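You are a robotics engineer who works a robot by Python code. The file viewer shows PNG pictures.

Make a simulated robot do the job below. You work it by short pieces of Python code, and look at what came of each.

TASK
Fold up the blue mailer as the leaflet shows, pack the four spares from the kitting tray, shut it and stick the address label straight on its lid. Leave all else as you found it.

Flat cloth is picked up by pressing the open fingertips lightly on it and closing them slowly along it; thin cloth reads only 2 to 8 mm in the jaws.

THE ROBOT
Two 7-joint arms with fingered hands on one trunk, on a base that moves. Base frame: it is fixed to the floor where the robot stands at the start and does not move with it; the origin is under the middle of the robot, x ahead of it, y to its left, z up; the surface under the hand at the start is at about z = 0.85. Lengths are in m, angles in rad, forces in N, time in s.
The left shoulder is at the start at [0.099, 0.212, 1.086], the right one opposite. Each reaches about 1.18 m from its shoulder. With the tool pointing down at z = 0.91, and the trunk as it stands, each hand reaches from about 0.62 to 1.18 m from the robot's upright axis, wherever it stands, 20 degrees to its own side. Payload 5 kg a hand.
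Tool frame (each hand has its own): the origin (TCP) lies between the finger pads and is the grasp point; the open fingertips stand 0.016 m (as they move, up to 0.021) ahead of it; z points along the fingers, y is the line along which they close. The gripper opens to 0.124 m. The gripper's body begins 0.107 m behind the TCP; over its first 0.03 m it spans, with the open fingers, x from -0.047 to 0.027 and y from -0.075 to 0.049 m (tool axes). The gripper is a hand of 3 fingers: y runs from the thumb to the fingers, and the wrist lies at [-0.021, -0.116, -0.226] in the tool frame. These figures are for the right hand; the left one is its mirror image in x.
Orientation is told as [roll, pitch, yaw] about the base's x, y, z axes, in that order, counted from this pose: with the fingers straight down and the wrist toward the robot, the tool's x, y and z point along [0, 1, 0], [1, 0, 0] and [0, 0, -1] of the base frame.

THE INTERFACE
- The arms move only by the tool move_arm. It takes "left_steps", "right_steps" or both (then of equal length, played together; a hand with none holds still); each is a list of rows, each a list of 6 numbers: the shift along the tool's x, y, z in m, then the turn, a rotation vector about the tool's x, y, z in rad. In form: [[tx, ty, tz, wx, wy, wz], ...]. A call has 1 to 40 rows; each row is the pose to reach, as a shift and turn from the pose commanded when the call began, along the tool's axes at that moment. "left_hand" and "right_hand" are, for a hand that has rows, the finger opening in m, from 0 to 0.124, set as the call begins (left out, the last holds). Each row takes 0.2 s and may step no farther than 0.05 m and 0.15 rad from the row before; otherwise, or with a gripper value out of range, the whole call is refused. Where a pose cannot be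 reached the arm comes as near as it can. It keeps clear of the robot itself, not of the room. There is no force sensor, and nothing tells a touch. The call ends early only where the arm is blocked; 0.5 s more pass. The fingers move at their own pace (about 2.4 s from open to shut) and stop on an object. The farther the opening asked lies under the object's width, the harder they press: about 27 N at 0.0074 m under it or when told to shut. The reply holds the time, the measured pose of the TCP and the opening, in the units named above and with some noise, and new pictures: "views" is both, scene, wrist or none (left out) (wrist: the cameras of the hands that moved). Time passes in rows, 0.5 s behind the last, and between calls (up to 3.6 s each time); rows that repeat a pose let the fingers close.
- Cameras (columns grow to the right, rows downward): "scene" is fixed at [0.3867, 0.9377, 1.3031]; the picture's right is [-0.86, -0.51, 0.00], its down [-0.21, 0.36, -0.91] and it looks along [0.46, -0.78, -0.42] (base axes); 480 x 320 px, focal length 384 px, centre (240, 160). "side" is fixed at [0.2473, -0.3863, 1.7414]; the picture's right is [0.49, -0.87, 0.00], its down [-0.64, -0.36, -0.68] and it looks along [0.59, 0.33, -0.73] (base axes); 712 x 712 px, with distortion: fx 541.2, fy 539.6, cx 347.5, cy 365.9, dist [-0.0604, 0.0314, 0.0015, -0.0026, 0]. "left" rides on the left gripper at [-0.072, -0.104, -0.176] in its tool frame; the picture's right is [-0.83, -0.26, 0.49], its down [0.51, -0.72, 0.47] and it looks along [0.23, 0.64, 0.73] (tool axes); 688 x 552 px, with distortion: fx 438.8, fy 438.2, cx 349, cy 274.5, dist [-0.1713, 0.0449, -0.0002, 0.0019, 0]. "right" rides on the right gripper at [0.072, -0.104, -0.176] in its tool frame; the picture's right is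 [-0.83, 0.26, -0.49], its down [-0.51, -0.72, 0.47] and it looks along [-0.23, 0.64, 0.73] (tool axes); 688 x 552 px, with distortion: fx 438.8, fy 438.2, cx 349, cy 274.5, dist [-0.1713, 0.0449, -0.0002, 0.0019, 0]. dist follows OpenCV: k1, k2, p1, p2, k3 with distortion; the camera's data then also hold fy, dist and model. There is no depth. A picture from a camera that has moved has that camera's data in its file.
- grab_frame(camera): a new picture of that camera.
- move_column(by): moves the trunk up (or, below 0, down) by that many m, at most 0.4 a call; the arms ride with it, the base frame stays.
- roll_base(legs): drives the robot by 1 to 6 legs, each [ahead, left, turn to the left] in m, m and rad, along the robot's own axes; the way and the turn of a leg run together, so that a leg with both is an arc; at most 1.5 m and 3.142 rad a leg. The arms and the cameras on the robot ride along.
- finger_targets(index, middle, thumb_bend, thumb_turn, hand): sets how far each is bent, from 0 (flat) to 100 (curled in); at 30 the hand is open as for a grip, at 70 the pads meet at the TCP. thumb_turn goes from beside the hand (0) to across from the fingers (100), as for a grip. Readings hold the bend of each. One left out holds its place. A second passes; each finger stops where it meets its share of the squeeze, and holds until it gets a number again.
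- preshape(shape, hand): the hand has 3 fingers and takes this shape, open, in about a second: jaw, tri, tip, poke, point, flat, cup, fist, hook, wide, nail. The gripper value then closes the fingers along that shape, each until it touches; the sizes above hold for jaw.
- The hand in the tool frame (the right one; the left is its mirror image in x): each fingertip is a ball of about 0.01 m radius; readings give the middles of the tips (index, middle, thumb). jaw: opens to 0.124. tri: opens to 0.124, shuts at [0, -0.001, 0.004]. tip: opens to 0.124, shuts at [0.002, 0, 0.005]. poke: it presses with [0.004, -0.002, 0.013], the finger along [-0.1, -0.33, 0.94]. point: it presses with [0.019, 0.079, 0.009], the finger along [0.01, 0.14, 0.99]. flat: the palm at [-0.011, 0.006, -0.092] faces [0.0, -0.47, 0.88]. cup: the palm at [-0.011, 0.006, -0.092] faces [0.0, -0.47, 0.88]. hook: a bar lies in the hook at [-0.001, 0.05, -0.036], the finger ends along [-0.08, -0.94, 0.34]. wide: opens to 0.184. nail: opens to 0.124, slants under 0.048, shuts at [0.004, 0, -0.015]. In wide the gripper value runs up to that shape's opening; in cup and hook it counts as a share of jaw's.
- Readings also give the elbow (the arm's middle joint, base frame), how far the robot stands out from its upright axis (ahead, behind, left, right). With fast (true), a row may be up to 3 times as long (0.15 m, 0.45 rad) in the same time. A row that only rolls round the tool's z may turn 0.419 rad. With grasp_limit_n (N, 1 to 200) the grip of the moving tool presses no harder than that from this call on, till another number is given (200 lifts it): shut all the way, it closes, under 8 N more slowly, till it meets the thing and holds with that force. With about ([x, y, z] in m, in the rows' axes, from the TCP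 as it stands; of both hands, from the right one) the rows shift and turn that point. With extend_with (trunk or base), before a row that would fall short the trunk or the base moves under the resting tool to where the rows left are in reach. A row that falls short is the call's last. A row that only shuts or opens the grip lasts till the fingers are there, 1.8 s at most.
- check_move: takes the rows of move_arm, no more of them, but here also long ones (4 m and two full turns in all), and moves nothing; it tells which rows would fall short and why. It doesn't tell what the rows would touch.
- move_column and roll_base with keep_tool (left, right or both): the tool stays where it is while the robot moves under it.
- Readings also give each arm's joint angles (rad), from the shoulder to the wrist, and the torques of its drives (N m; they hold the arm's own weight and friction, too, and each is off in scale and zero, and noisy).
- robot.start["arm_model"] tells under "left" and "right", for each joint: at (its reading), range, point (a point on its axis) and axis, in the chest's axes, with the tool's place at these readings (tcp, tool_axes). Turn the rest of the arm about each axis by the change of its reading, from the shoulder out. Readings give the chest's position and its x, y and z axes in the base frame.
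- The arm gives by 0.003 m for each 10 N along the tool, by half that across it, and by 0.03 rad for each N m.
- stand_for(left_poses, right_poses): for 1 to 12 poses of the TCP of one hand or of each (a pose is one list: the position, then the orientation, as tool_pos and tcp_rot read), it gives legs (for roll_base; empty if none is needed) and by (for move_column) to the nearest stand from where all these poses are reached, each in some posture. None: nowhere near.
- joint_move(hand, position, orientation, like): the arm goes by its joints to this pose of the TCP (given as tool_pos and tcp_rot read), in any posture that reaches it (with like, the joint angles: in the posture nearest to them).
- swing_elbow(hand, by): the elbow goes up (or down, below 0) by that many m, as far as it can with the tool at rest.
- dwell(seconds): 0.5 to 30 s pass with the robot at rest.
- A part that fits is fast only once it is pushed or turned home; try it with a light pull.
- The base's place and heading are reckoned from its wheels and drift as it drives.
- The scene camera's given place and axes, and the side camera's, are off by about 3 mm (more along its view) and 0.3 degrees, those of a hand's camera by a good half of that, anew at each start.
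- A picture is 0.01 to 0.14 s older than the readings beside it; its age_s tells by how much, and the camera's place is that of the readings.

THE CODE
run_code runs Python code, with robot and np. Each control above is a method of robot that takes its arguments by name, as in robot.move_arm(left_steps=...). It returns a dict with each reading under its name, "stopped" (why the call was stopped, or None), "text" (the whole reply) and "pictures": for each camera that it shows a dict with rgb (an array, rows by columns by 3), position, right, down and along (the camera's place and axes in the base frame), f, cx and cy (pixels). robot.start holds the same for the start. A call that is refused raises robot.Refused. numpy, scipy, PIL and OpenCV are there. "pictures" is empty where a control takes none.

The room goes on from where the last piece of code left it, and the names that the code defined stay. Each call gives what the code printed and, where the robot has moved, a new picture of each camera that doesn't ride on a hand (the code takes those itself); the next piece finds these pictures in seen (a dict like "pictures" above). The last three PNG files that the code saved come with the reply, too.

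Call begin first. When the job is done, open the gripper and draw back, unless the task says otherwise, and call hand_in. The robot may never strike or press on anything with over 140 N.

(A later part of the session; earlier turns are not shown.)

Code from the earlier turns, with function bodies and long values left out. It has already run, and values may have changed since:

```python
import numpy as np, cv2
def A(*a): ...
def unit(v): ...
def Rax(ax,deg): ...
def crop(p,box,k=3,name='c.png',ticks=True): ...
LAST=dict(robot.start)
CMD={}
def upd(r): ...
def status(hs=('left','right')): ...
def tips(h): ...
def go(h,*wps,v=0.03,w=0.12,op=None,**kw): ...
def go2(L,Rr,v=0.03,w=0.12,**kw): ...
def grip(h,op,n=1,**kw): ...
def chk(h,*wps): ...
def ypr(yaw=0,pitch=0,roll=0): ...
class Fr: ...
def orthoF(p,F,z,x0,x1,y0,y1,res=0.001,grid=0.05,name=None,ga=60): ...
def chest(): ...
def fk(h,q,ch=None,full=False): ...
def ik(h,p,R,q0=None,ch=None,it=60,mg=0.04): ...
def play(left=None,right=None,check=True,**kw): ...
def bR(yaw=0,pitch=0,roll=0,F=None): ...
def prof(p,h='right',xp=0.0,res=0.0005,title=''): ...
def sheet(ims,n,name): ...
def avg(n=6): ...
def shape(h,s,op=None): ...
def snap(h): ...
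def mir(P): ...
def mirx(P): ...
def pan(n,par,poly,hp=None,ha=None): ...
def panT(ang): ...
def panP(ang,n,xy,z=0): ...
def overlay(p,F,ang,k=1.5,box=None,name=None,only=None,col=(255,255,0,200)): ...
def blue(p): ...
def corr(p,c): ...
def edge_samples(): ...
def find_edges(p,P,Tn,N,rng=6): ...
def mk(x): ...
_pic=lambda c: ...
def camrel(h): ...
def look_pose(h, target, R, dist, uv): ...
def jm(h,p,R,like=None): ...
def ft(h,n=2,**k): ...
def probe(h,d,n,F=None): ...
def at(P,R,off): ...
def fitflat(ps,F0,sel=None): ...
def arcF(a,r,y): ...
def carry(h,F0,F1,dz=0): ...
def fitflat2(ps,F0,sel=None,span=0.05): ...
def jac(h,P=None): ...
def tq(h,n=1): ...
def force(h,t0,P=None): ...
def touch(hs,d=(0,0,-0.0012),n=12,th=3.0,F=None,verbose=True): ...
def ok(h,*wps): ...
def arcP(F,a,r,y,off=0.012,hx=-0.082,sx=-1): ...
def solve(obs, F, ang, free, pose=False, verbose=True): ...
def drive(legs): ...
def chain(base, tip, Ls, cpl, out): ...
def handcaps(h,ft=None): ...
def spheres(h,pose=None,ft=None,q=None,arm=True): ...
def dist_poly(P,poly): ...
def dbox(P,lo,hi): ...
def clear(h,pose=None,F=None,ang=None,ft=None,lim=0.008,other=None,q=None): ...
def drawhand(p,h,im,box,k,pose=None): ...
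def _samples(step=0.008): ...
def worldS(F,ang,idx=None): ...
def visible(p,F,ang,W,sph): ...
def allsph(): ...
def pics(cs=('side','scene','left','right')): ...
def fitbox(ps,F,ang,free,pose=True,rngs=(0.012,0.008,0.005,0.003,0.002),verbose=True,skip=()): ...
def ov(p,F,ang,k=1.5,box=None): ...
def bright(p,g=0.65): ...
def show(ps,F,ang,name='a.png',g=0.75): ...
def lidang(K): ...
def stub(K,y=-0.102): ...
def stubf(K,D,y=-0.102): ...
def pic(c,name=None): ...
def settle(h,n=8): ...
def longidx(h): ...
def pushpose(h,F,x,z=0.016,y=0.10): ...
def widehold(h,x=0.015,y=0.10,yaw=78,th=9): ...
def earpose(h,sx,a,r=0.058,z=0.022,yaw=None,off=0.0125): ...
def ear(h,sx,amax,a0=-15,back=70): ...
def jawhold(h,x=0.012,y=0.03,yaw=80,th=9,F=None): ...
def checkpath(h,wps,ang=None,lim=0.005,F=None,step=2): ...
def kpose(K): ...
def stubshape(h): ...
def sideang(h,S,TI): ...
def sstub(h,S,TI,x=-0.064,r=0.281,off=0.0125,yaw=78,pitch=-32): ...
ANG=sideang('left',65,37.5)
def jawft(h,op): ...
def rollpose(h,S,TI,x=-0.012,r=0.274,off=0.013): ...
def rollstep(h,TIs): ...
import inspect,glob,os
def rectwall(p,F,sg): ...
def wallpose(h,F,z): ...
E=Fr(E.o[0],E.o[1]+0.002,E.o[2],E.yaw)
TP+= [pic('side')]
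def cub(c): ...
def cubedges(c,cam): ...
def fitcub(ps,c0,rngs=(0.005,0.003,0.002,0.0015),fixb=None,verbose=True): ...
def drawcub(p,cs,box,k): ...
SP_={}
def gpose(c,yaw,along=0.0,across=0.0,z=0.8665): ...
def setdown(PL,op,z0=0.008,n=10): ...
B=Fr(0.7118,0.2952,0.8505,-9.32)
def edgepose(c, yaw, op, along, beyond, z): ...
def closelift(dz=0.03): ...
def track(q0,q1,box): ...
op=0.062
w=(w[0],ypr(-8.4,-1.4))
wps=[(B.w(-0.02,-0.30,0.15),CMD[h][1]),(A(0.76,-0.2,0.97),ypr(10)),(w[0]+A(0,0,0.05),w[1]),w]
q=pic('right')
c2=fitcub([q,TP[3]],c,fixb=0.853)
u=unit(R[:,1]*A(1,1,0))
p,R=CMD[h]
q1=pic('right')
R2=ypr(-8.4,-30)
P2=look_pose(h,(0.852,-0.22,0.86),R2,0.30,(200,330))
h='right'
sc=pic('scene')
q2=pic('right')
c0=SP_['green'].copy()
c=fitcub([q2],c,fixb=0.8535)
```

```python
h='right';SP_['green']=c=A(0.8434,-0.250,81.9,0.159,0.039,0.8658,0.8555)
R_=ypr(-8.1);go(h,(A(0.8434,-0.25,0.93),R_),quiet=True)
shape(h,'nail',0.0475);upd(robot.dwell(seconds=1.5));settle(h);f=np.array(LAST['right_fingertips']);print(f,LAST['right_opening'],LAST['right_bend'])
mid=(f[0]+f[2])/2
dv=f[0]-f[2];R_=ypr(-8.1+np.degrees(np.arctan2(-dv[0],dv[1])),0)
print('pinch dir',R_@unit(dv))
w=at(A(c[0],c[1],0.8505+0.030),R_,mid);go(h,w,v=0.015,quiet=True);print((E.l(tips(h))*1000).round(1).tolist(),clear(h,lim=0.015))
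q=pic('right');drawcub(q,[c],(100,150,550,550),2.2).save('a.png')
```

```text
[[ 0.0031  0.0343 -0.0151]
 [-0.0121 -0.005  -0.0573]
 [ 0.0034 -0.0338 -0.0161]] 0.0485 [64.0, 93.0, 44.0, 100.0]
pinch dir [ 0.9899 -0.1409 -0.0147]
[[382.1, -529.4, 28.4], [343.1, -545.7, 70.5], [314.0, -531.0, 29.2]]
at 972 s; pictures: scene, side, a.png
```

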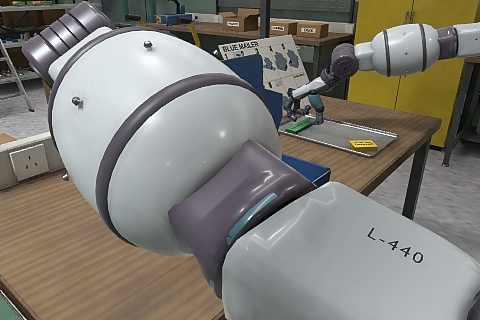

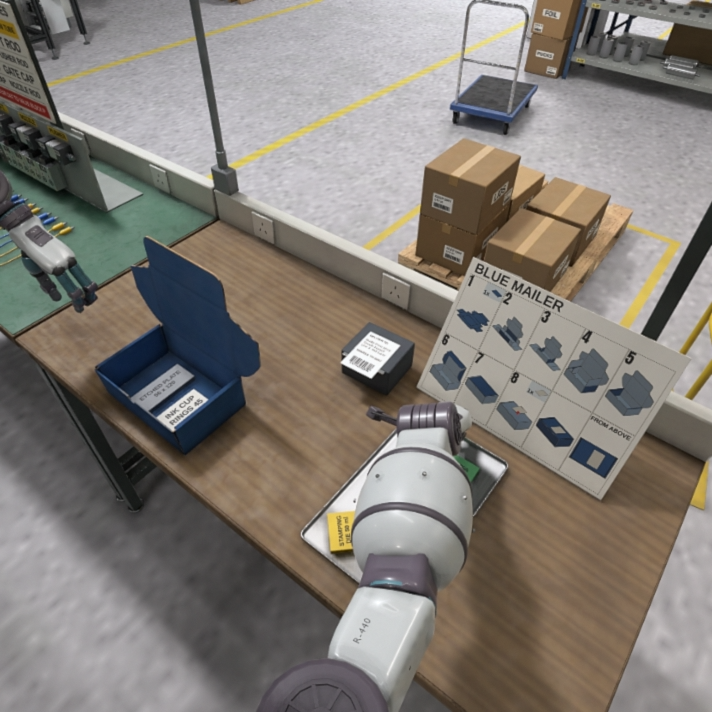

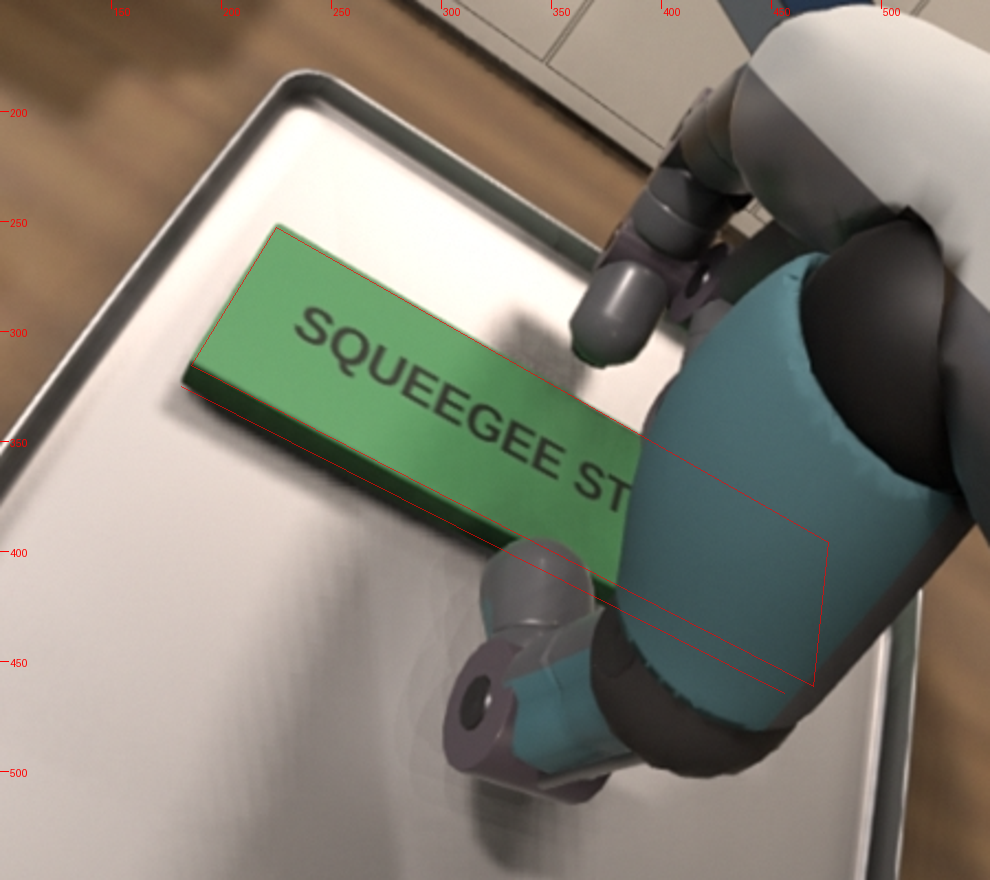

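```python
h='right';p,R=CMD[h];go(h,p-A(0,0,0.008)-R[:,1]*0.001,v=0.004,quiet=True)
touch([h],d=(0,0,-0.001),n=12,th=3.5,F=E)
grip(h,0.0,n=2,grasp_limit_n=5,quiet=True);upd(robot.dwell(seconds=1.5));print(LAST['right_opening'],LAST['right_fingertips'],(E.l(tips(h))[:,2]*1000).round(1))
q0=pic('right');p,R=CMD[h];go(h,p+A(0,0,0.018),v=0.006,quiet=True)
for i in range(4):
    q=pic('right');print(LAST['right_opening'],track(q0,q,(230,270,300,340)));upd(robot.dwell(seconds=1.0))
sheet([crop(x,(120,150,520,500),2,None) for x in (q0,q)],2,'a.png')
```

```text
right cmd [ 345.5 -535.     4.4] lag 0.8 f 0.4 | 
right cmd [ 345.5 -535.     3.4] lag -0.4 f 0.3 | 
right cmd [ 345.5 -535.     2.4] lag 0.7 f 0.4 | 
right cmd [ 345.5 -535.     1.4] lag 0.1 f 0.3 | 
right cmd [ 345.5 -535.     0.4] lag -1.0 f -0.0 | 
right cmd [ 345.5 -535.    -0.6] lag 0.9 f 1.1 | 
right cmd [ 345.5 -535.    -1.6] lag 1.8 f 2.6 | 
right cmd [ 345.5 -535.    -2.6] lag 2.7 f 4.8 | 
right touch tips [[380.1, -530.9, 15.4], [341.0, -547.2, 57.4], [312.0, -532.6, 16.0]]
0.0353 [[0.0037, 0.0273, -0.0152], [-0.0121, -0.0045, -0.0691], [0.0032, -0.0285, -0.0169]] [12.9 66.5 14.2]
0.0347 (0.25, -1.5, 0.98)
0.0347 (0.25, -1.5, 0.98)
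0.0347 (0.25, -1.5, 0.98)
0.0347 (0.25, -1.5, 0.98)
at 985 s; pictures: scene, side, a.png
```

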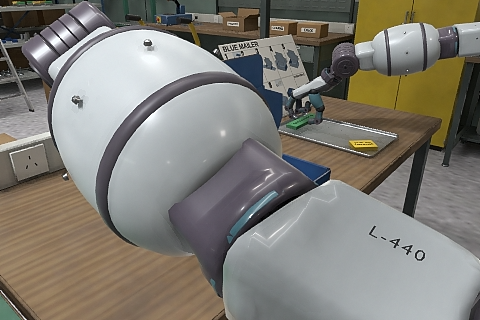

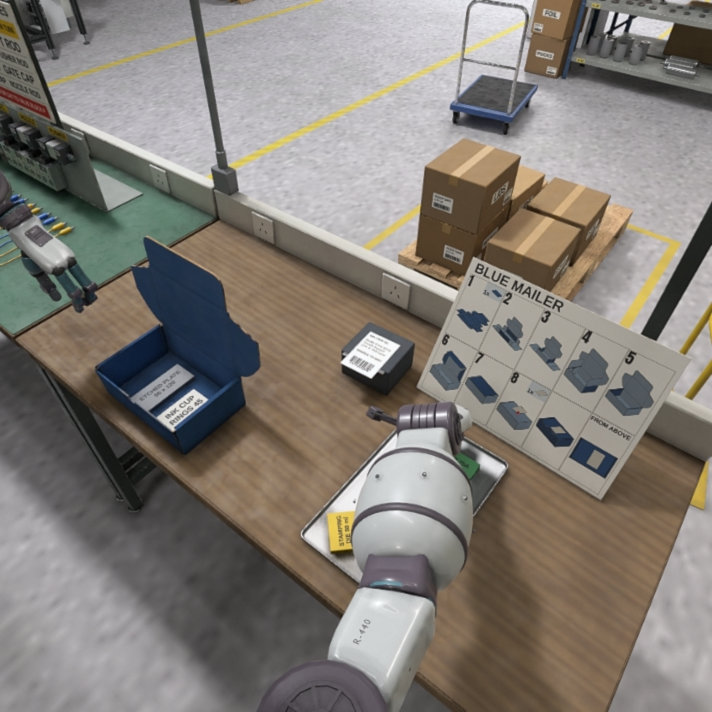

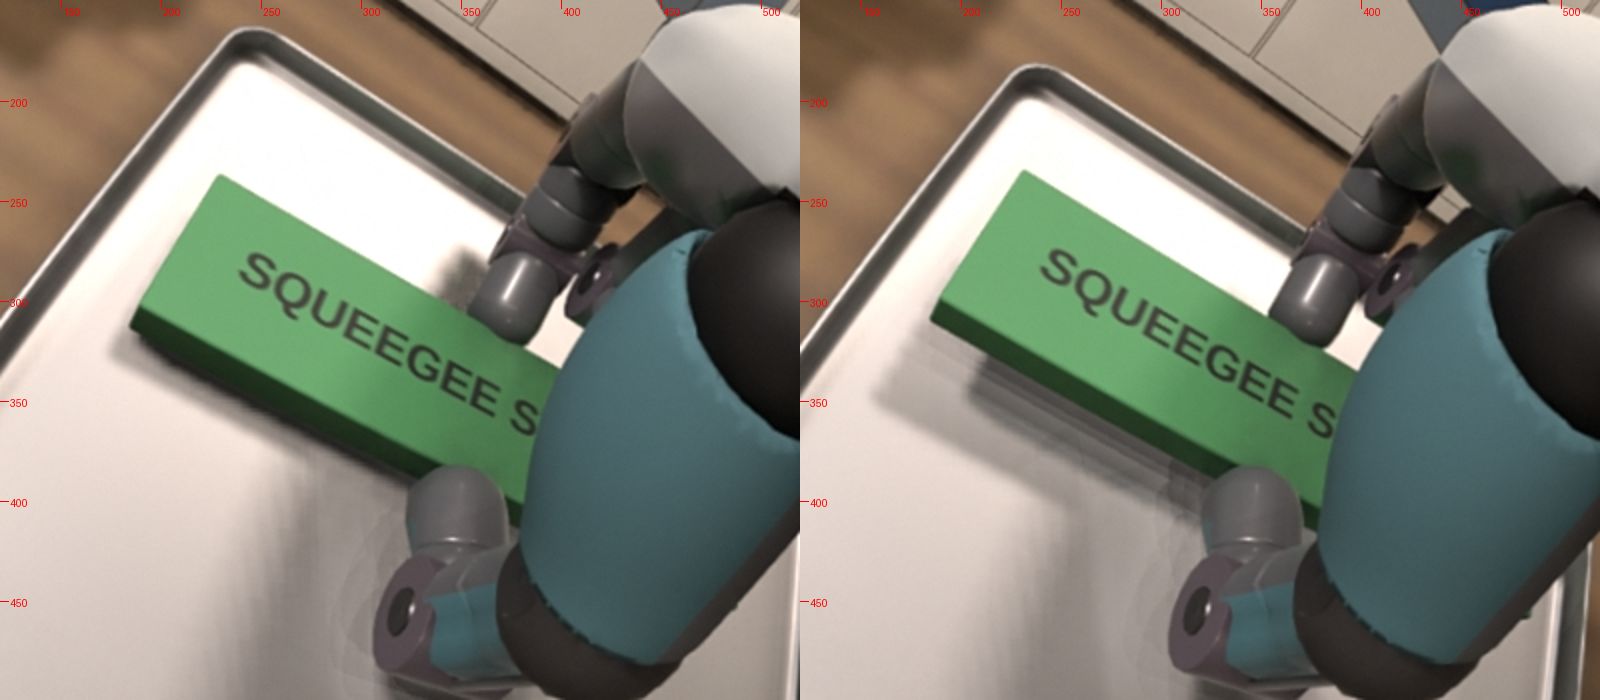

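```python
h='right';f=np.array(LAST['right_fingertips']);mid=(f[0]+f[2])/2;q0=pic('right')
RB=B.R@Rax([0,0,1],8.1)@CMD[h][1]
def gp(F,x,y,z): return at(F.w(x,y,z),RB,mid)
wps=[CMD[h][0]+A(0,0,0.012),gp(E,0.24,-0.53,0.044),gp(E,0.22,-0.36,0.044),gp(B,0.0,-0.25,0.036)]
checkpath(h,wps,lim=0.006);go(h,*wps,v=0.014,quiet=True)
q=pic('right');print(LAST['right_opening'],track(q0,q,(230,270,300,340)))
o=spheres('left')
for x in (0.0,0.008,0.014):
  for z in (0.026,0.05,0.08,0.115): w=gp(B,x,-0.005,z);print(x,z,ok(h,w),clear(h,w,B,ANG,other=o,lim=0.012))
sheet([crop(x,(120,150,520,500),2,None) for x in (q0,q)],2,'a.png')
```

```text
0.0349 (0.0, 1.5, 0.88)
0.0 0.026 OK F:t1b 10 | K:i1 10,i2 11
0.0 0.05 OK K:i1 12
0.0 0.08 OK 
0.0 0.115 OK 
0.008 0.026 OK K:i1 3,i2 4
0.008 0.05 OK K:i1 4,i2 5 | D:i1 4,i2 5
0.008 0.08 OK D:i1 5,i2 6
0.008 0.115 OK D:i1 7,i2 8
0.014 0.026 OK K:i1 -3,i2 -2 | D:i1 7
0.014 0.05 OK K:i1 -2,i2 -1 | D:i1 -2,i2 -1
0.014 0.08 OK D:i1 -1,i2 0
0.014 0.115 OK D:i1 1,i2 2
at 992 s; pictures: scene, side, a.png
```

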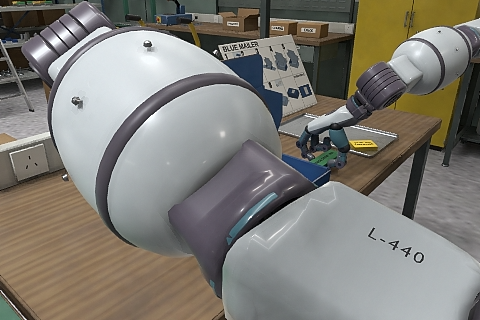

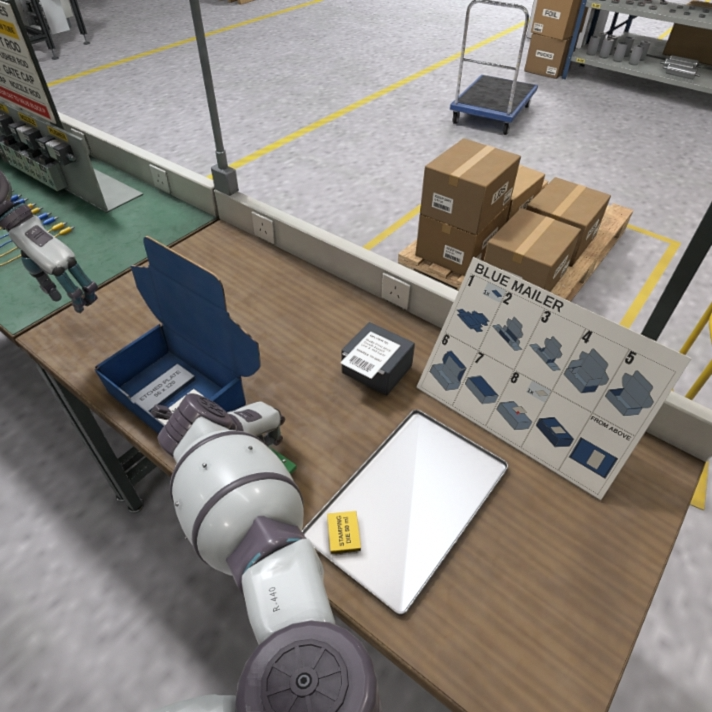

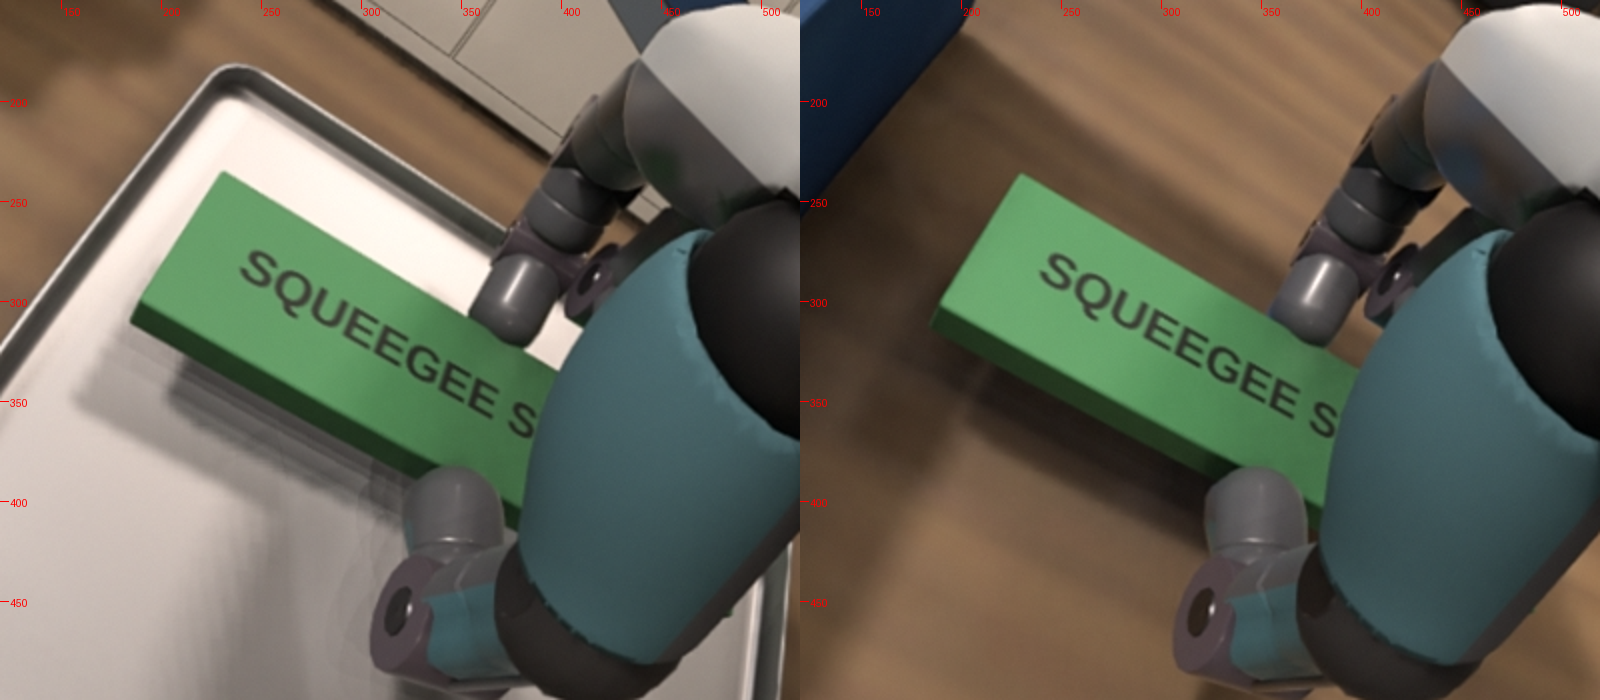

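```python
h='right'
wps=[gp(B,0.0,-0.235,0.108),gp(B,0.002,-0.007,0.108),gp(B,0.002,-0.007,0.05)];checkpath(h,wps,lim=0.005)
go(h,*wps,v=0.016,quiet=True);q=pic('right');print(LAST['right_opening'],track(q0,q,(230,270,300,340)))
assert LAST['right_opening']>0.03
go(h,gp(B,0.002,-0.007,0.031),v=0.008,quiet=True)
touch([h],d=(0,0,-0.0012),n=8,th=1.8,F=B)
grip(h,0.0475,n=2,quiet=True);upd(robot.dwell(seconds=1.5));print(LAST['right_opening'],LAST['right_fingertips'],clear(h,None,B,ANG))
p,R=CMD[h];go(h,p+A(0,0,0.02),v=0.006,quiet=True);go(h,p+A(0,0,0.11)-B.R[:,0]*0.005,v=0.02,quiet=True)
ps=pics();G,a=fitbox(ps,B,ANG,['K','F','D'],skip=('eFR','eKR','eFL','eKL'));show(ps,G,a)
```

```text
0.0349 (0.0, 1.25, 0.93)
right cmd [  2.4 -10.5  13. ] lag -1.0 f 0.5 | 
right cmd [  2.4 -10.5  11.8] lag -1.3 f -0.1 | 
right cmd [  2.4 -10.5  10.6] lag 0.3 f 1.3 | 
right cmd [  2.4 -10.5   9.4] lag 1.2 f 2.5 | 
right touch tips [[30.8, -6.4, 25.8], [0.4, -23.4, 79.9], [-24.6, -7.1, 26.5]]
0.0483 [[0.004, 0.0338, -0.0156], [-0.0128, -0.0041, -0.0565], [0.0035, -0.0346, -0.0151]] K:i1 4,i2 5
Fr(0.7124,0.2951,0.8505,-9.34) E [126.5 -16.1] {'K': 87.1, 'F': 86.6, 'D': 0.5} n [145, 0, 216, 134] med mm 0.34
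at 1007 s; pictures: scene, side, a.png
```

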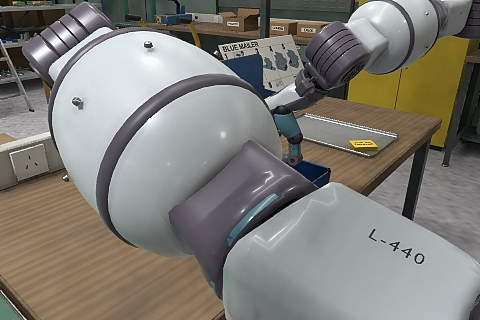

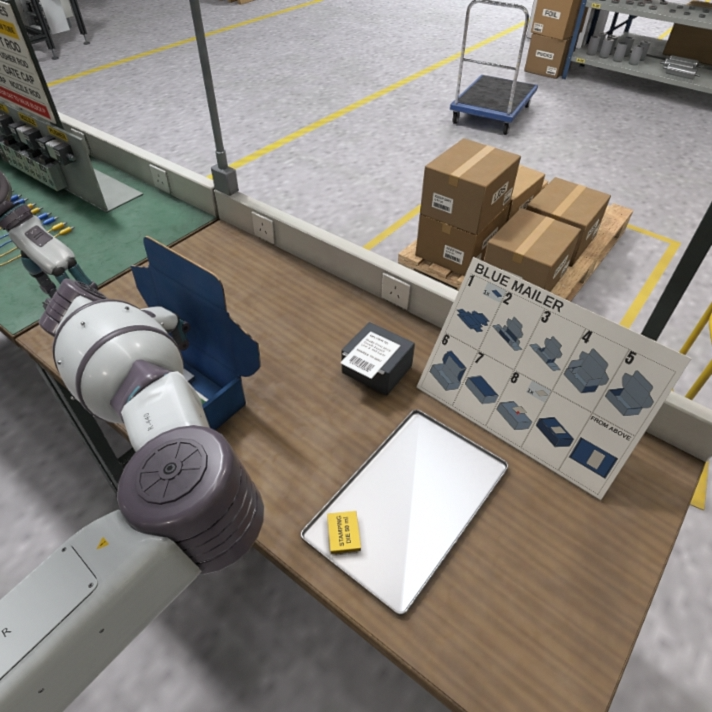

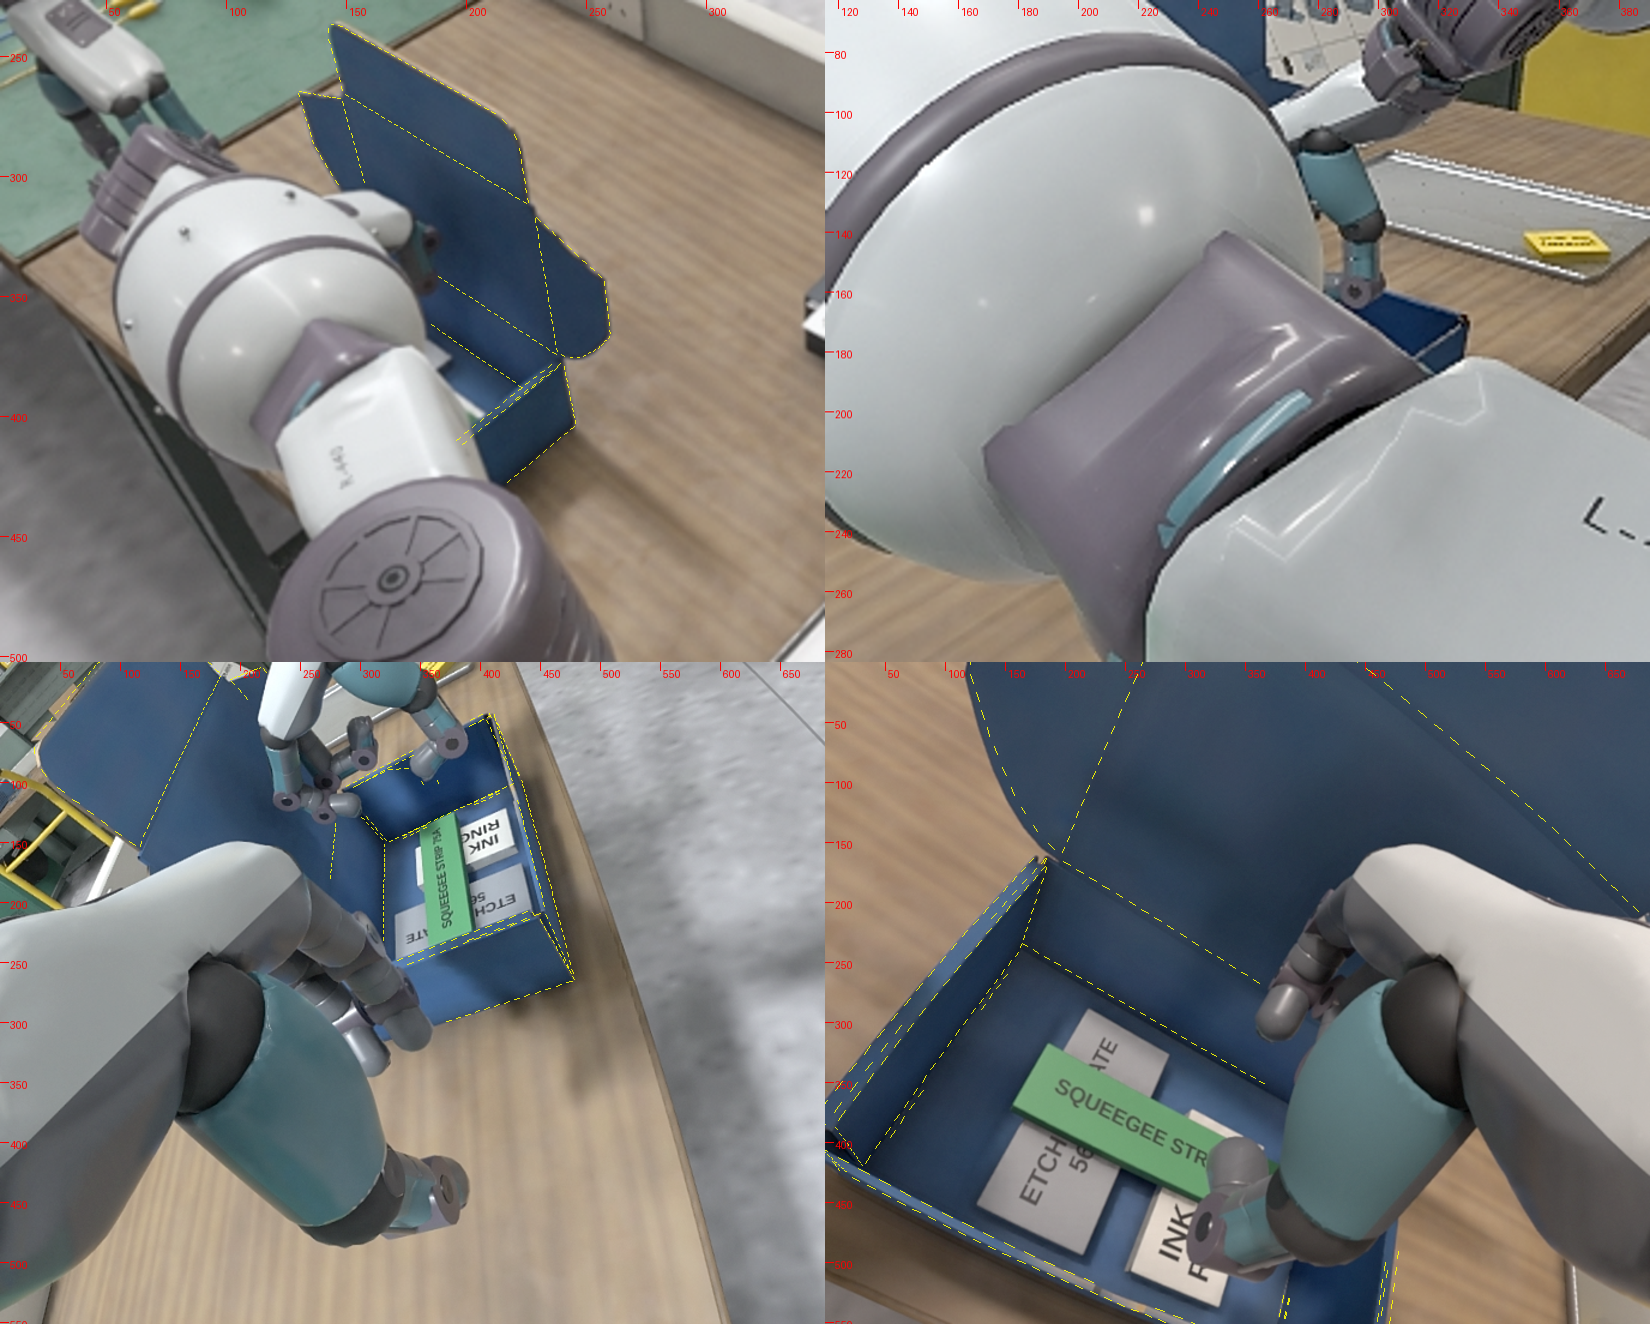

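```python
h='right';B=Fr(0.7122,0.2951,0.8505,-9.34)
wps=[B.w(-0.02,-0.28,0.14),(A(0.62,-0.169,0.94),ypr(34.9,-1.4))];checkpath(h,wps);go(h,*wps,quiet=True)
shape(h,'jaw',0.079);upd(robot.dwell(seconds=1.5));settle(h);print(LAST['right_fingertips'])
q=pic('right');c=SP_['yellow'].copy();c[5]=0.8675;c[6]=0.8535
c=fitcub([q,TP[1],pic('scene')],c);
w=gpose(c,c[2],0.003,0.0,0.8505+0.040);w=(w[0],ypr(c[2],-1.4));go(h,w,v=0.015,quiet=True);print((E.l(tips(h))*1000).round(1).tolist())
q2=pic('right');sheet([drawcub(x,[c],(120,200,520,550),2) for x in (q,q2)],2,'a.png')
```

```text
[[0.0084, 0.049, 0.005], [-0.0145, 0.0505, 0.005], [0.0005, -0.0498, 0.0037]]
[ 617.3 -168.6   35.8   69.8   51.7  866.8  853.6] h 13.2 n [55, 51, 71] med 0.49
[[140.2, -450.3, 35.2], [157.5, -465.3, 35.3], [76.3, -526.0, 34.1]]
at 1017 s; pictures: scene, side, a.png
```

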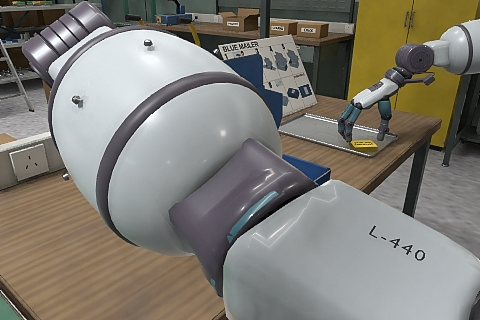

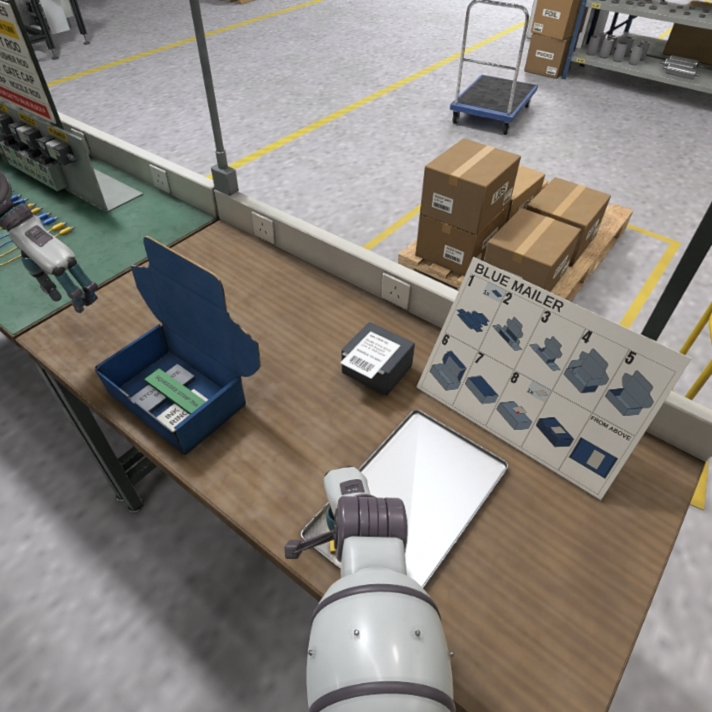

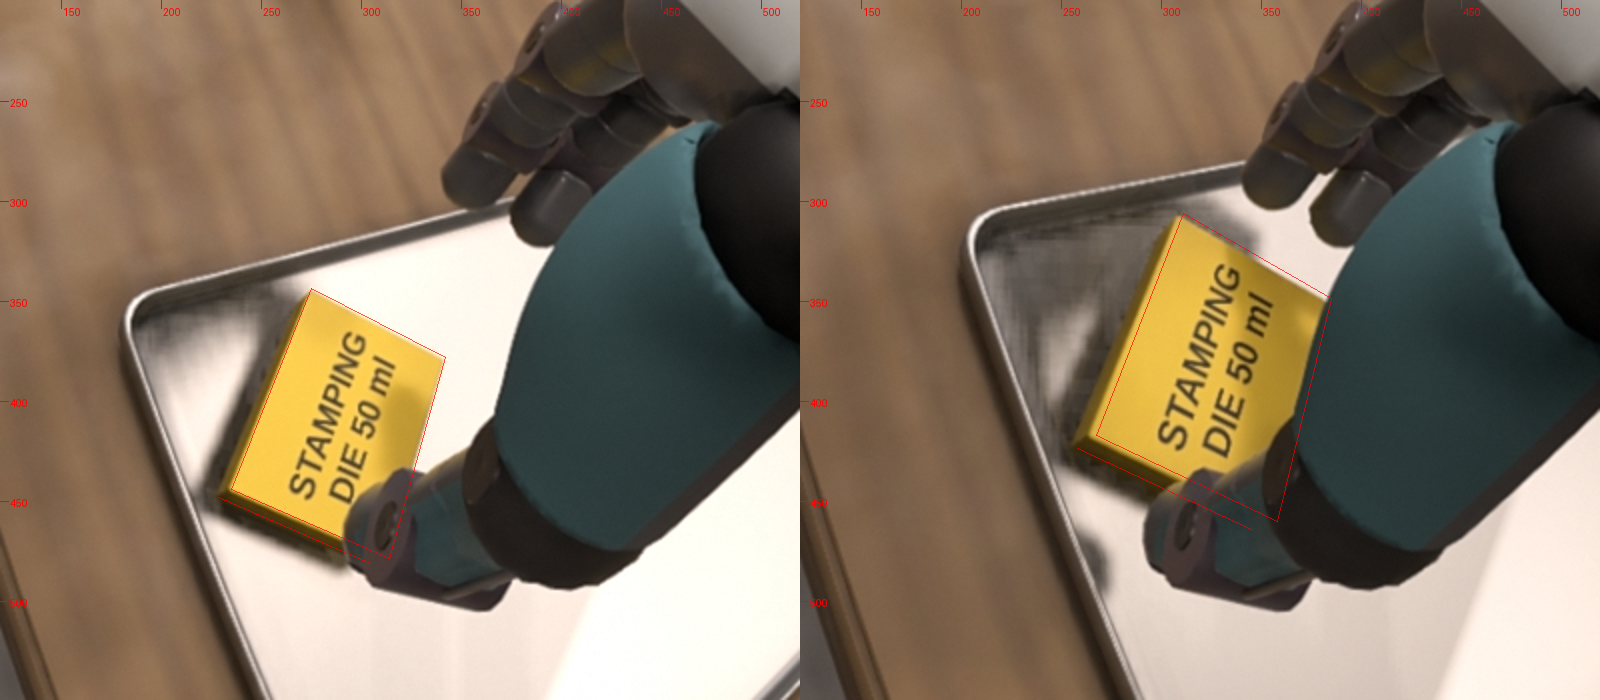

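```python
h='right';p,R=CMD[h];go(h,p-A(0,0,0.015),v=0.005,quiet=True)
touch([h],d=(0,0,-0.001),n=12,th=5,F=E)
grip(h,0.0,n=2,grasp_limit_n=9,quiet=True);upd(robot.dwell(seconds=1.0));print(LAST['right_opening'],LAST['right_fingertips'],(E.l(tips(h))[:,2]*1000).round(1))
q0=pic('right');op0=LAST['right_opening'];p,R=CMD[h];go(h,p+A(0,0,0.024),v=0.006,quiet=True)
q=pic('right');print(LAST['right_opening'],track(q0,q,(300,320,360,400)))
if LAST['right_opening']>op0-0.0015 and op0>0.06:
    RB=bR(90,-1.4,F=B);z=CMD[h][0][2]-0.8505
    w=(B.w(-0.03,-0.225,z),RB);checkpath(h,[w],lim=0.003);go(h,w,v=0.014,w=0.06,quiet=True)
    q=pic('right');print(LAST['right_opening'],track(q0,q,(300,320,360,400)))
sheet([crop(x,(150,150,550,500),2,None) for x in (q0,q)],2,'a.png')
```

```text
right cmd [ 112.2 -491.3   23. ] lag 0.5 f -0.4 | 
right cmd [ 112.2 -491.3   22. ] lag 0.1 f 0.3 | 
right cmd [ 112.2 -491.3   21. ] lag 1.1 f -0.4 | 
right cmd [ 112.2 -491.3   20. ] lag -0.4 f 0.1 | 
right cmd [ 112.2 -491.3   19. ] lag 1.6 f 1.9 | 
right cmd [ 112.2 -491.3   18. ] lag 2.4 f 4.9 | 
right cmd [ 112.2 -491.3   17. ] lag 2.7 f 4.7 | 
right cmd [ 112.2 -491.3   16. ] lag 3.5 f 5.8 | 
right touch tips [[141.1, -447.8, 15.3], [158.4, -462.8, 15.4], [76.5, -525.1, 16.3]]
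0.064 [[0.0076, 0.0378, 0.0051], [-0.0145, 0.0389, 0.0051], [0.0005, -0.0472, 0.0037]] [15.2 15.2 15.5]
0.0637 (0.25, -1.5, 0.98)
0.0628 (0.5, -1.5, 0.88)
at 1031 s; pictures: scene, side, a.png
```

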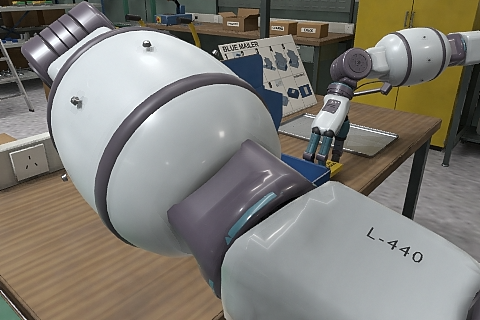

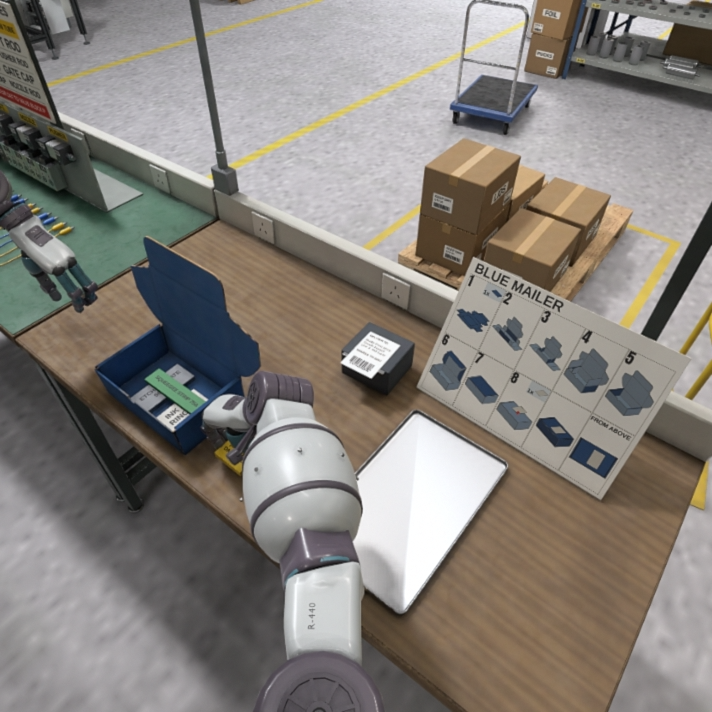

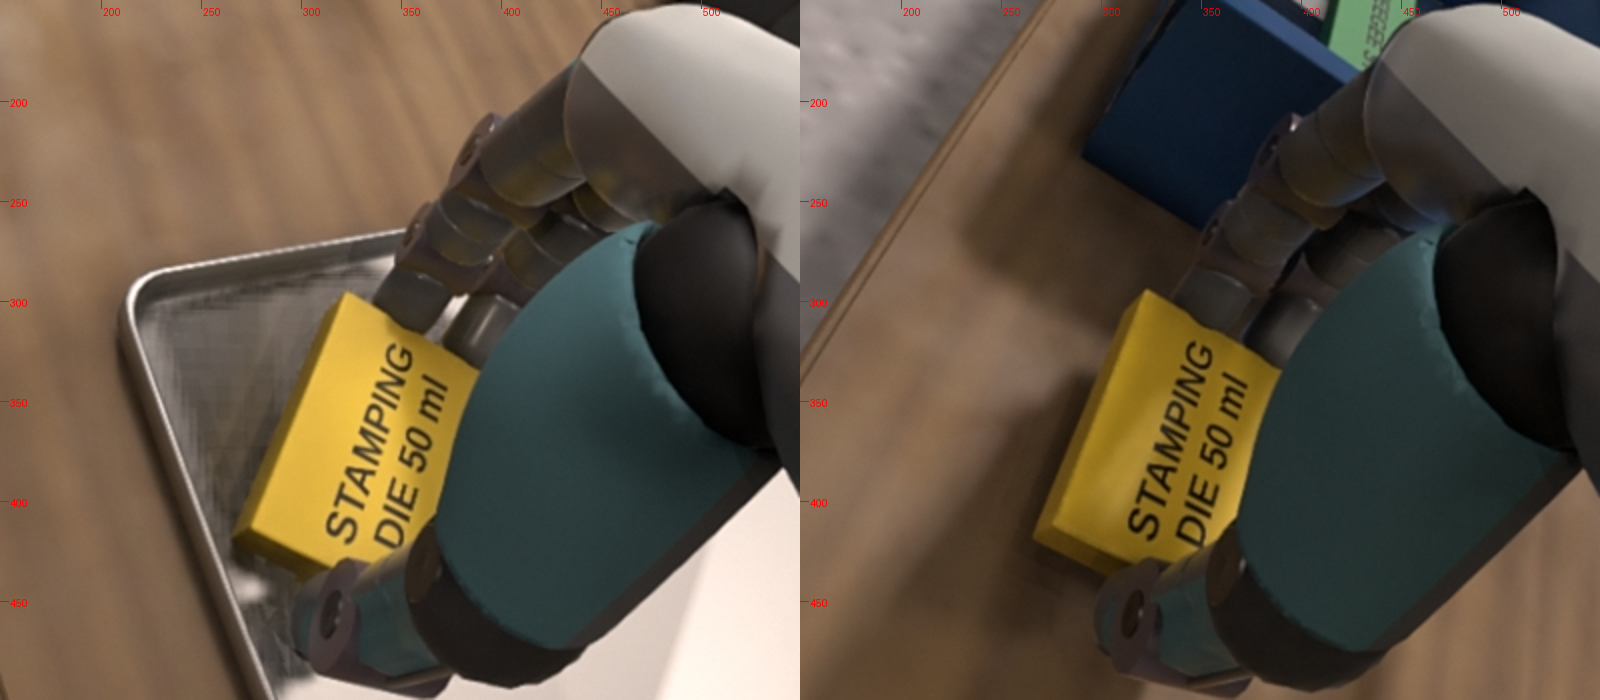

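```python
h='right'
PL=(B.w(-0.044,-0.003,0.032),RB);print(clear(h,PL,B,ANG,ft=jawft(h,0.078),lim=0.012))
wps=[B.w(-0.03,-0.222,0.11),B.w(-0.044,-0.003,0.11),PL[0]+A(0,0,0.02)];checkpath(h,wps,lim=0.004)
go(h,*wps,v=0.016,quiet=True);q=pic('right');print(LAST['right_opening'],track(q0,q,(300,320,360,400)))
assert LAST['right_opening']>0.058
go(h,PL[0]+A(0,0,0.005),v=0.006,quiet=True)
touch([h],d=(0,0,-0.0012),n=8,th=1.5,F=B)
p,R=CMD[h];go(h,p+A(0,0,0.0015),p+A(0,0,0.0015)+B.R[:,0]*0.011,v=0.003,quiet=True);print(LAST['right_opening'])
grip(h,0.078,n=2,quiet=True);upd(robot.dwell(seconds=1.0))
p,R=CMD[h];go(h,p+A(0,0,0.02),v=0.006,quiet=True);go(h,p+A(0,0,0.11),(B.w(-0.05,-0.12,0.18),bR(80,0,F=B)),v=0.02,quiet=True)
ps=pics();G,a=fitbox(ps,B,ANG,['K','F','D'],skip=('eFR','eKR','eFL','eKL'));show(ps,G,a)
```

```text
0.0628 (0.5, -1.25, 0.7)
right cmd [-44.   -3.   34.6] lag -0.7 f -0.2 | 
right cmd [-44.   -3.   33.4] lag -0.4 f 0.5 | 
right cmd [-44.   -3.   32.2] lag 0.1 f -0.1 | 
right cmd [-44.  -3.  31.] lag -0.0 f 1.1 | 
right cmd [-44.   -3.   29.8] lag 1.1 f 3.8 | 
right touch tips [[-50.4, 36.3, 26.7], [-27.6, 35.7, 27.0], [-41.4, -49.8, 27.0]]
0.0636
Fr(0.7125,0.2951,0.8505,-9.32) E [126.6 -16.1] {'K': 87.2, 'F': 86.3, 'D': 0.3} n [120, 0, 252, 158] med mm 0.43
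at 1049 s; pictures: scene, side, a.png
```

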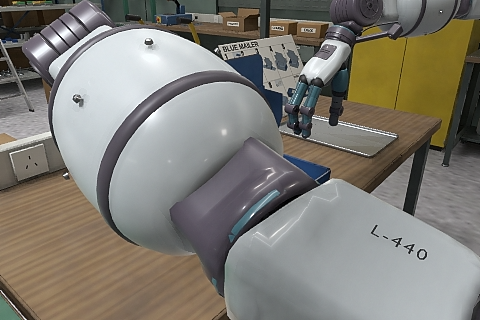

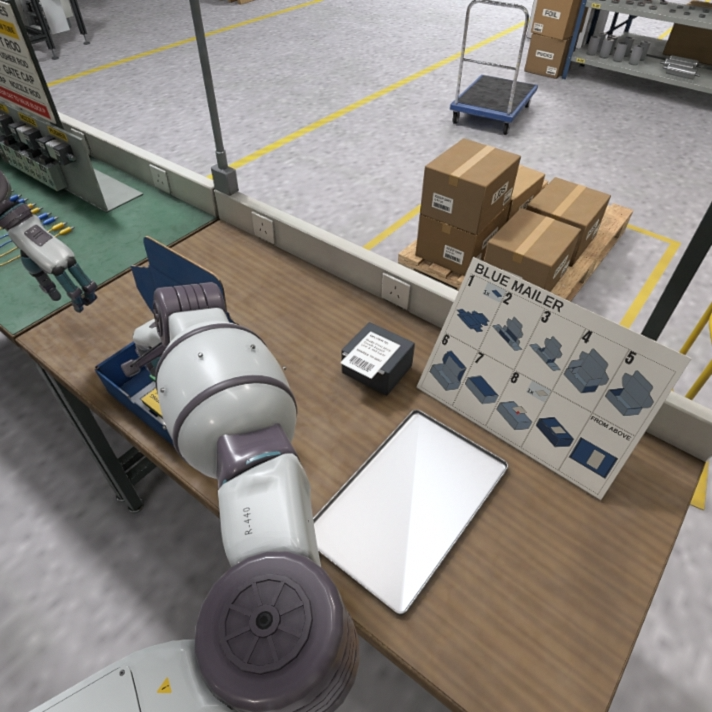

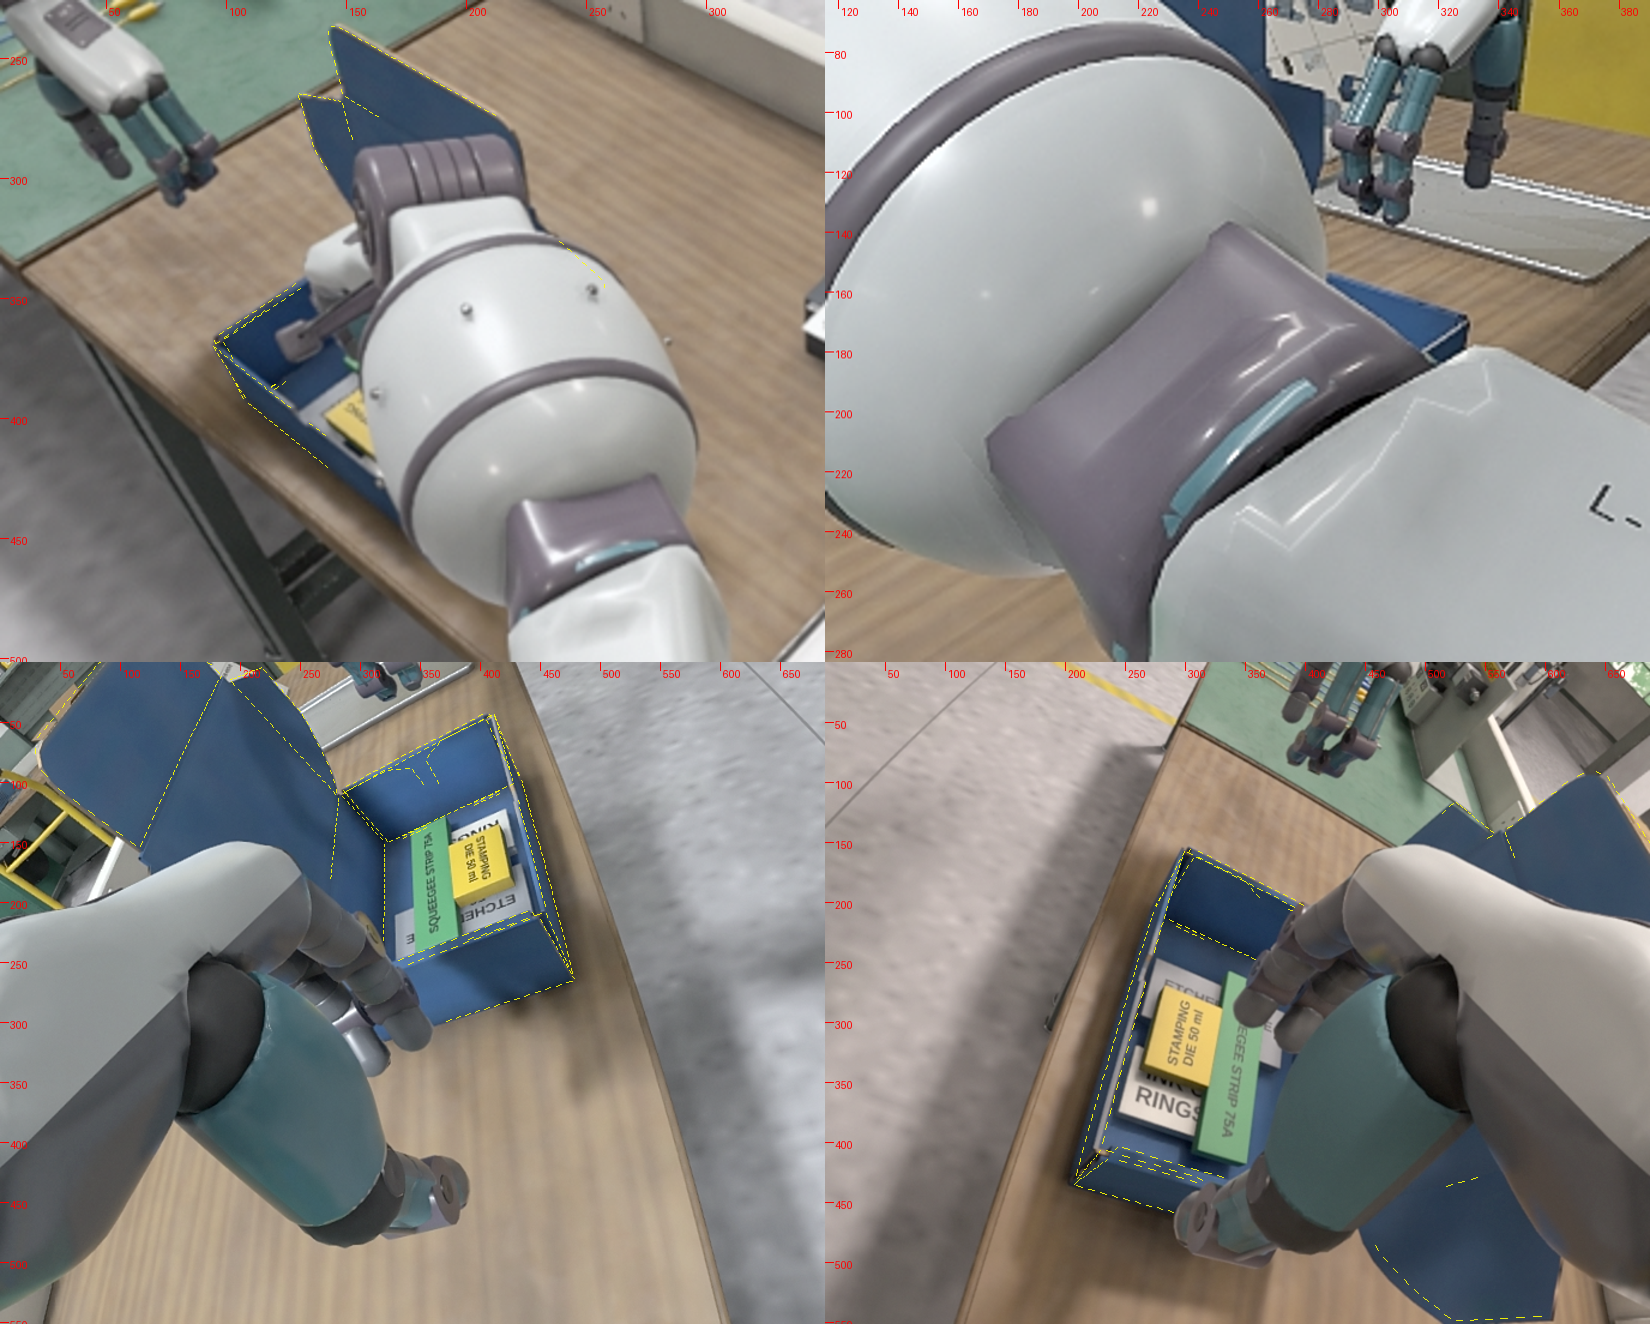

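```python
B=Fr(0.7123,0.2951,0.8505,-9.33);ANG.update(F=86.6,K=86.8,D=0.7)
go2([(B.w(-0.13,0.10,0.22),bR(-60,0,F=B))],[(B.w(-0.13,-0.42,0.22),bR(60,0,F=B))],quiet=True)
drive([[-0.008,0.20,0.02]])
print(B.l(A(*LAST['robot x, y, heading'][:2],0.85)),np.degrees(LAST['robot x, y, heading'][2]));status()
ps=pics()
for p in ps:
    try: print(p['hand'],end=' ');fitbox([p],B,ANG,[],skip=('eFR','eKR','eFL','eKL'))
    except Exception as e: print(e)
show(ps,B,ANG)
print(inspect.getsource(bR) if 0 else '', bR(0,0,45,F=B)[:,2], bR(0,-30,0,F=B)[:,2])
```

```text
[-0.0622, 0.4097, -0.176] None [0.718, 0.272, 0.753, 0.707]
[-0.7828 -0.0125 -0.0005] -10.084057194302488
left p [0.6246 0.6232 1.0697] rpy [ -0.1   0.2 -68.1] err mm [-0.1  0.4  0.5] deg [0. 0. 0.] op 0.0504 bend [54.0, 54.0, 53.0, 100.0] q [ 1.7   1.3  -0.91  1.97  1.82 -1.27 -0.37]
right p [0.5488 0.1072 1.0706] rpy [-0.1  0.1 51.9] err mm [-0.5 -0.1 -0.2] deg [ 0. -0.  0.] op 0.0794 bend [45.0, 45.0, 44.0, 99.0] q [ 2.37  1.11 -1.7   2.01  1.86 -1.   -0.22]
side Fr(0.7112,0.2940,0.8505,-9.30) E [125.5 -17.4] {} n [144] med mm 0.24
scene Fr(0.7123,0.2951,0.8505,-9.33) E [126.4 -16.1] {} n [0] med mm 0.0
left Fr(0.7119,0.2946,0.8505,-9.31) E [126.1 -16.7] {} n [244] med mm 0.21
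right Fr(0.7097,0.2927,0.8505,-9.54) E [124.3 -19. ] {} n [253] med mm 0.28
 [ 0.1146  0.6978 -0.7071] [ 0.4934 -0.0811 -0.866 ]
at 1056 s; pictures: scene, side, a.png
```

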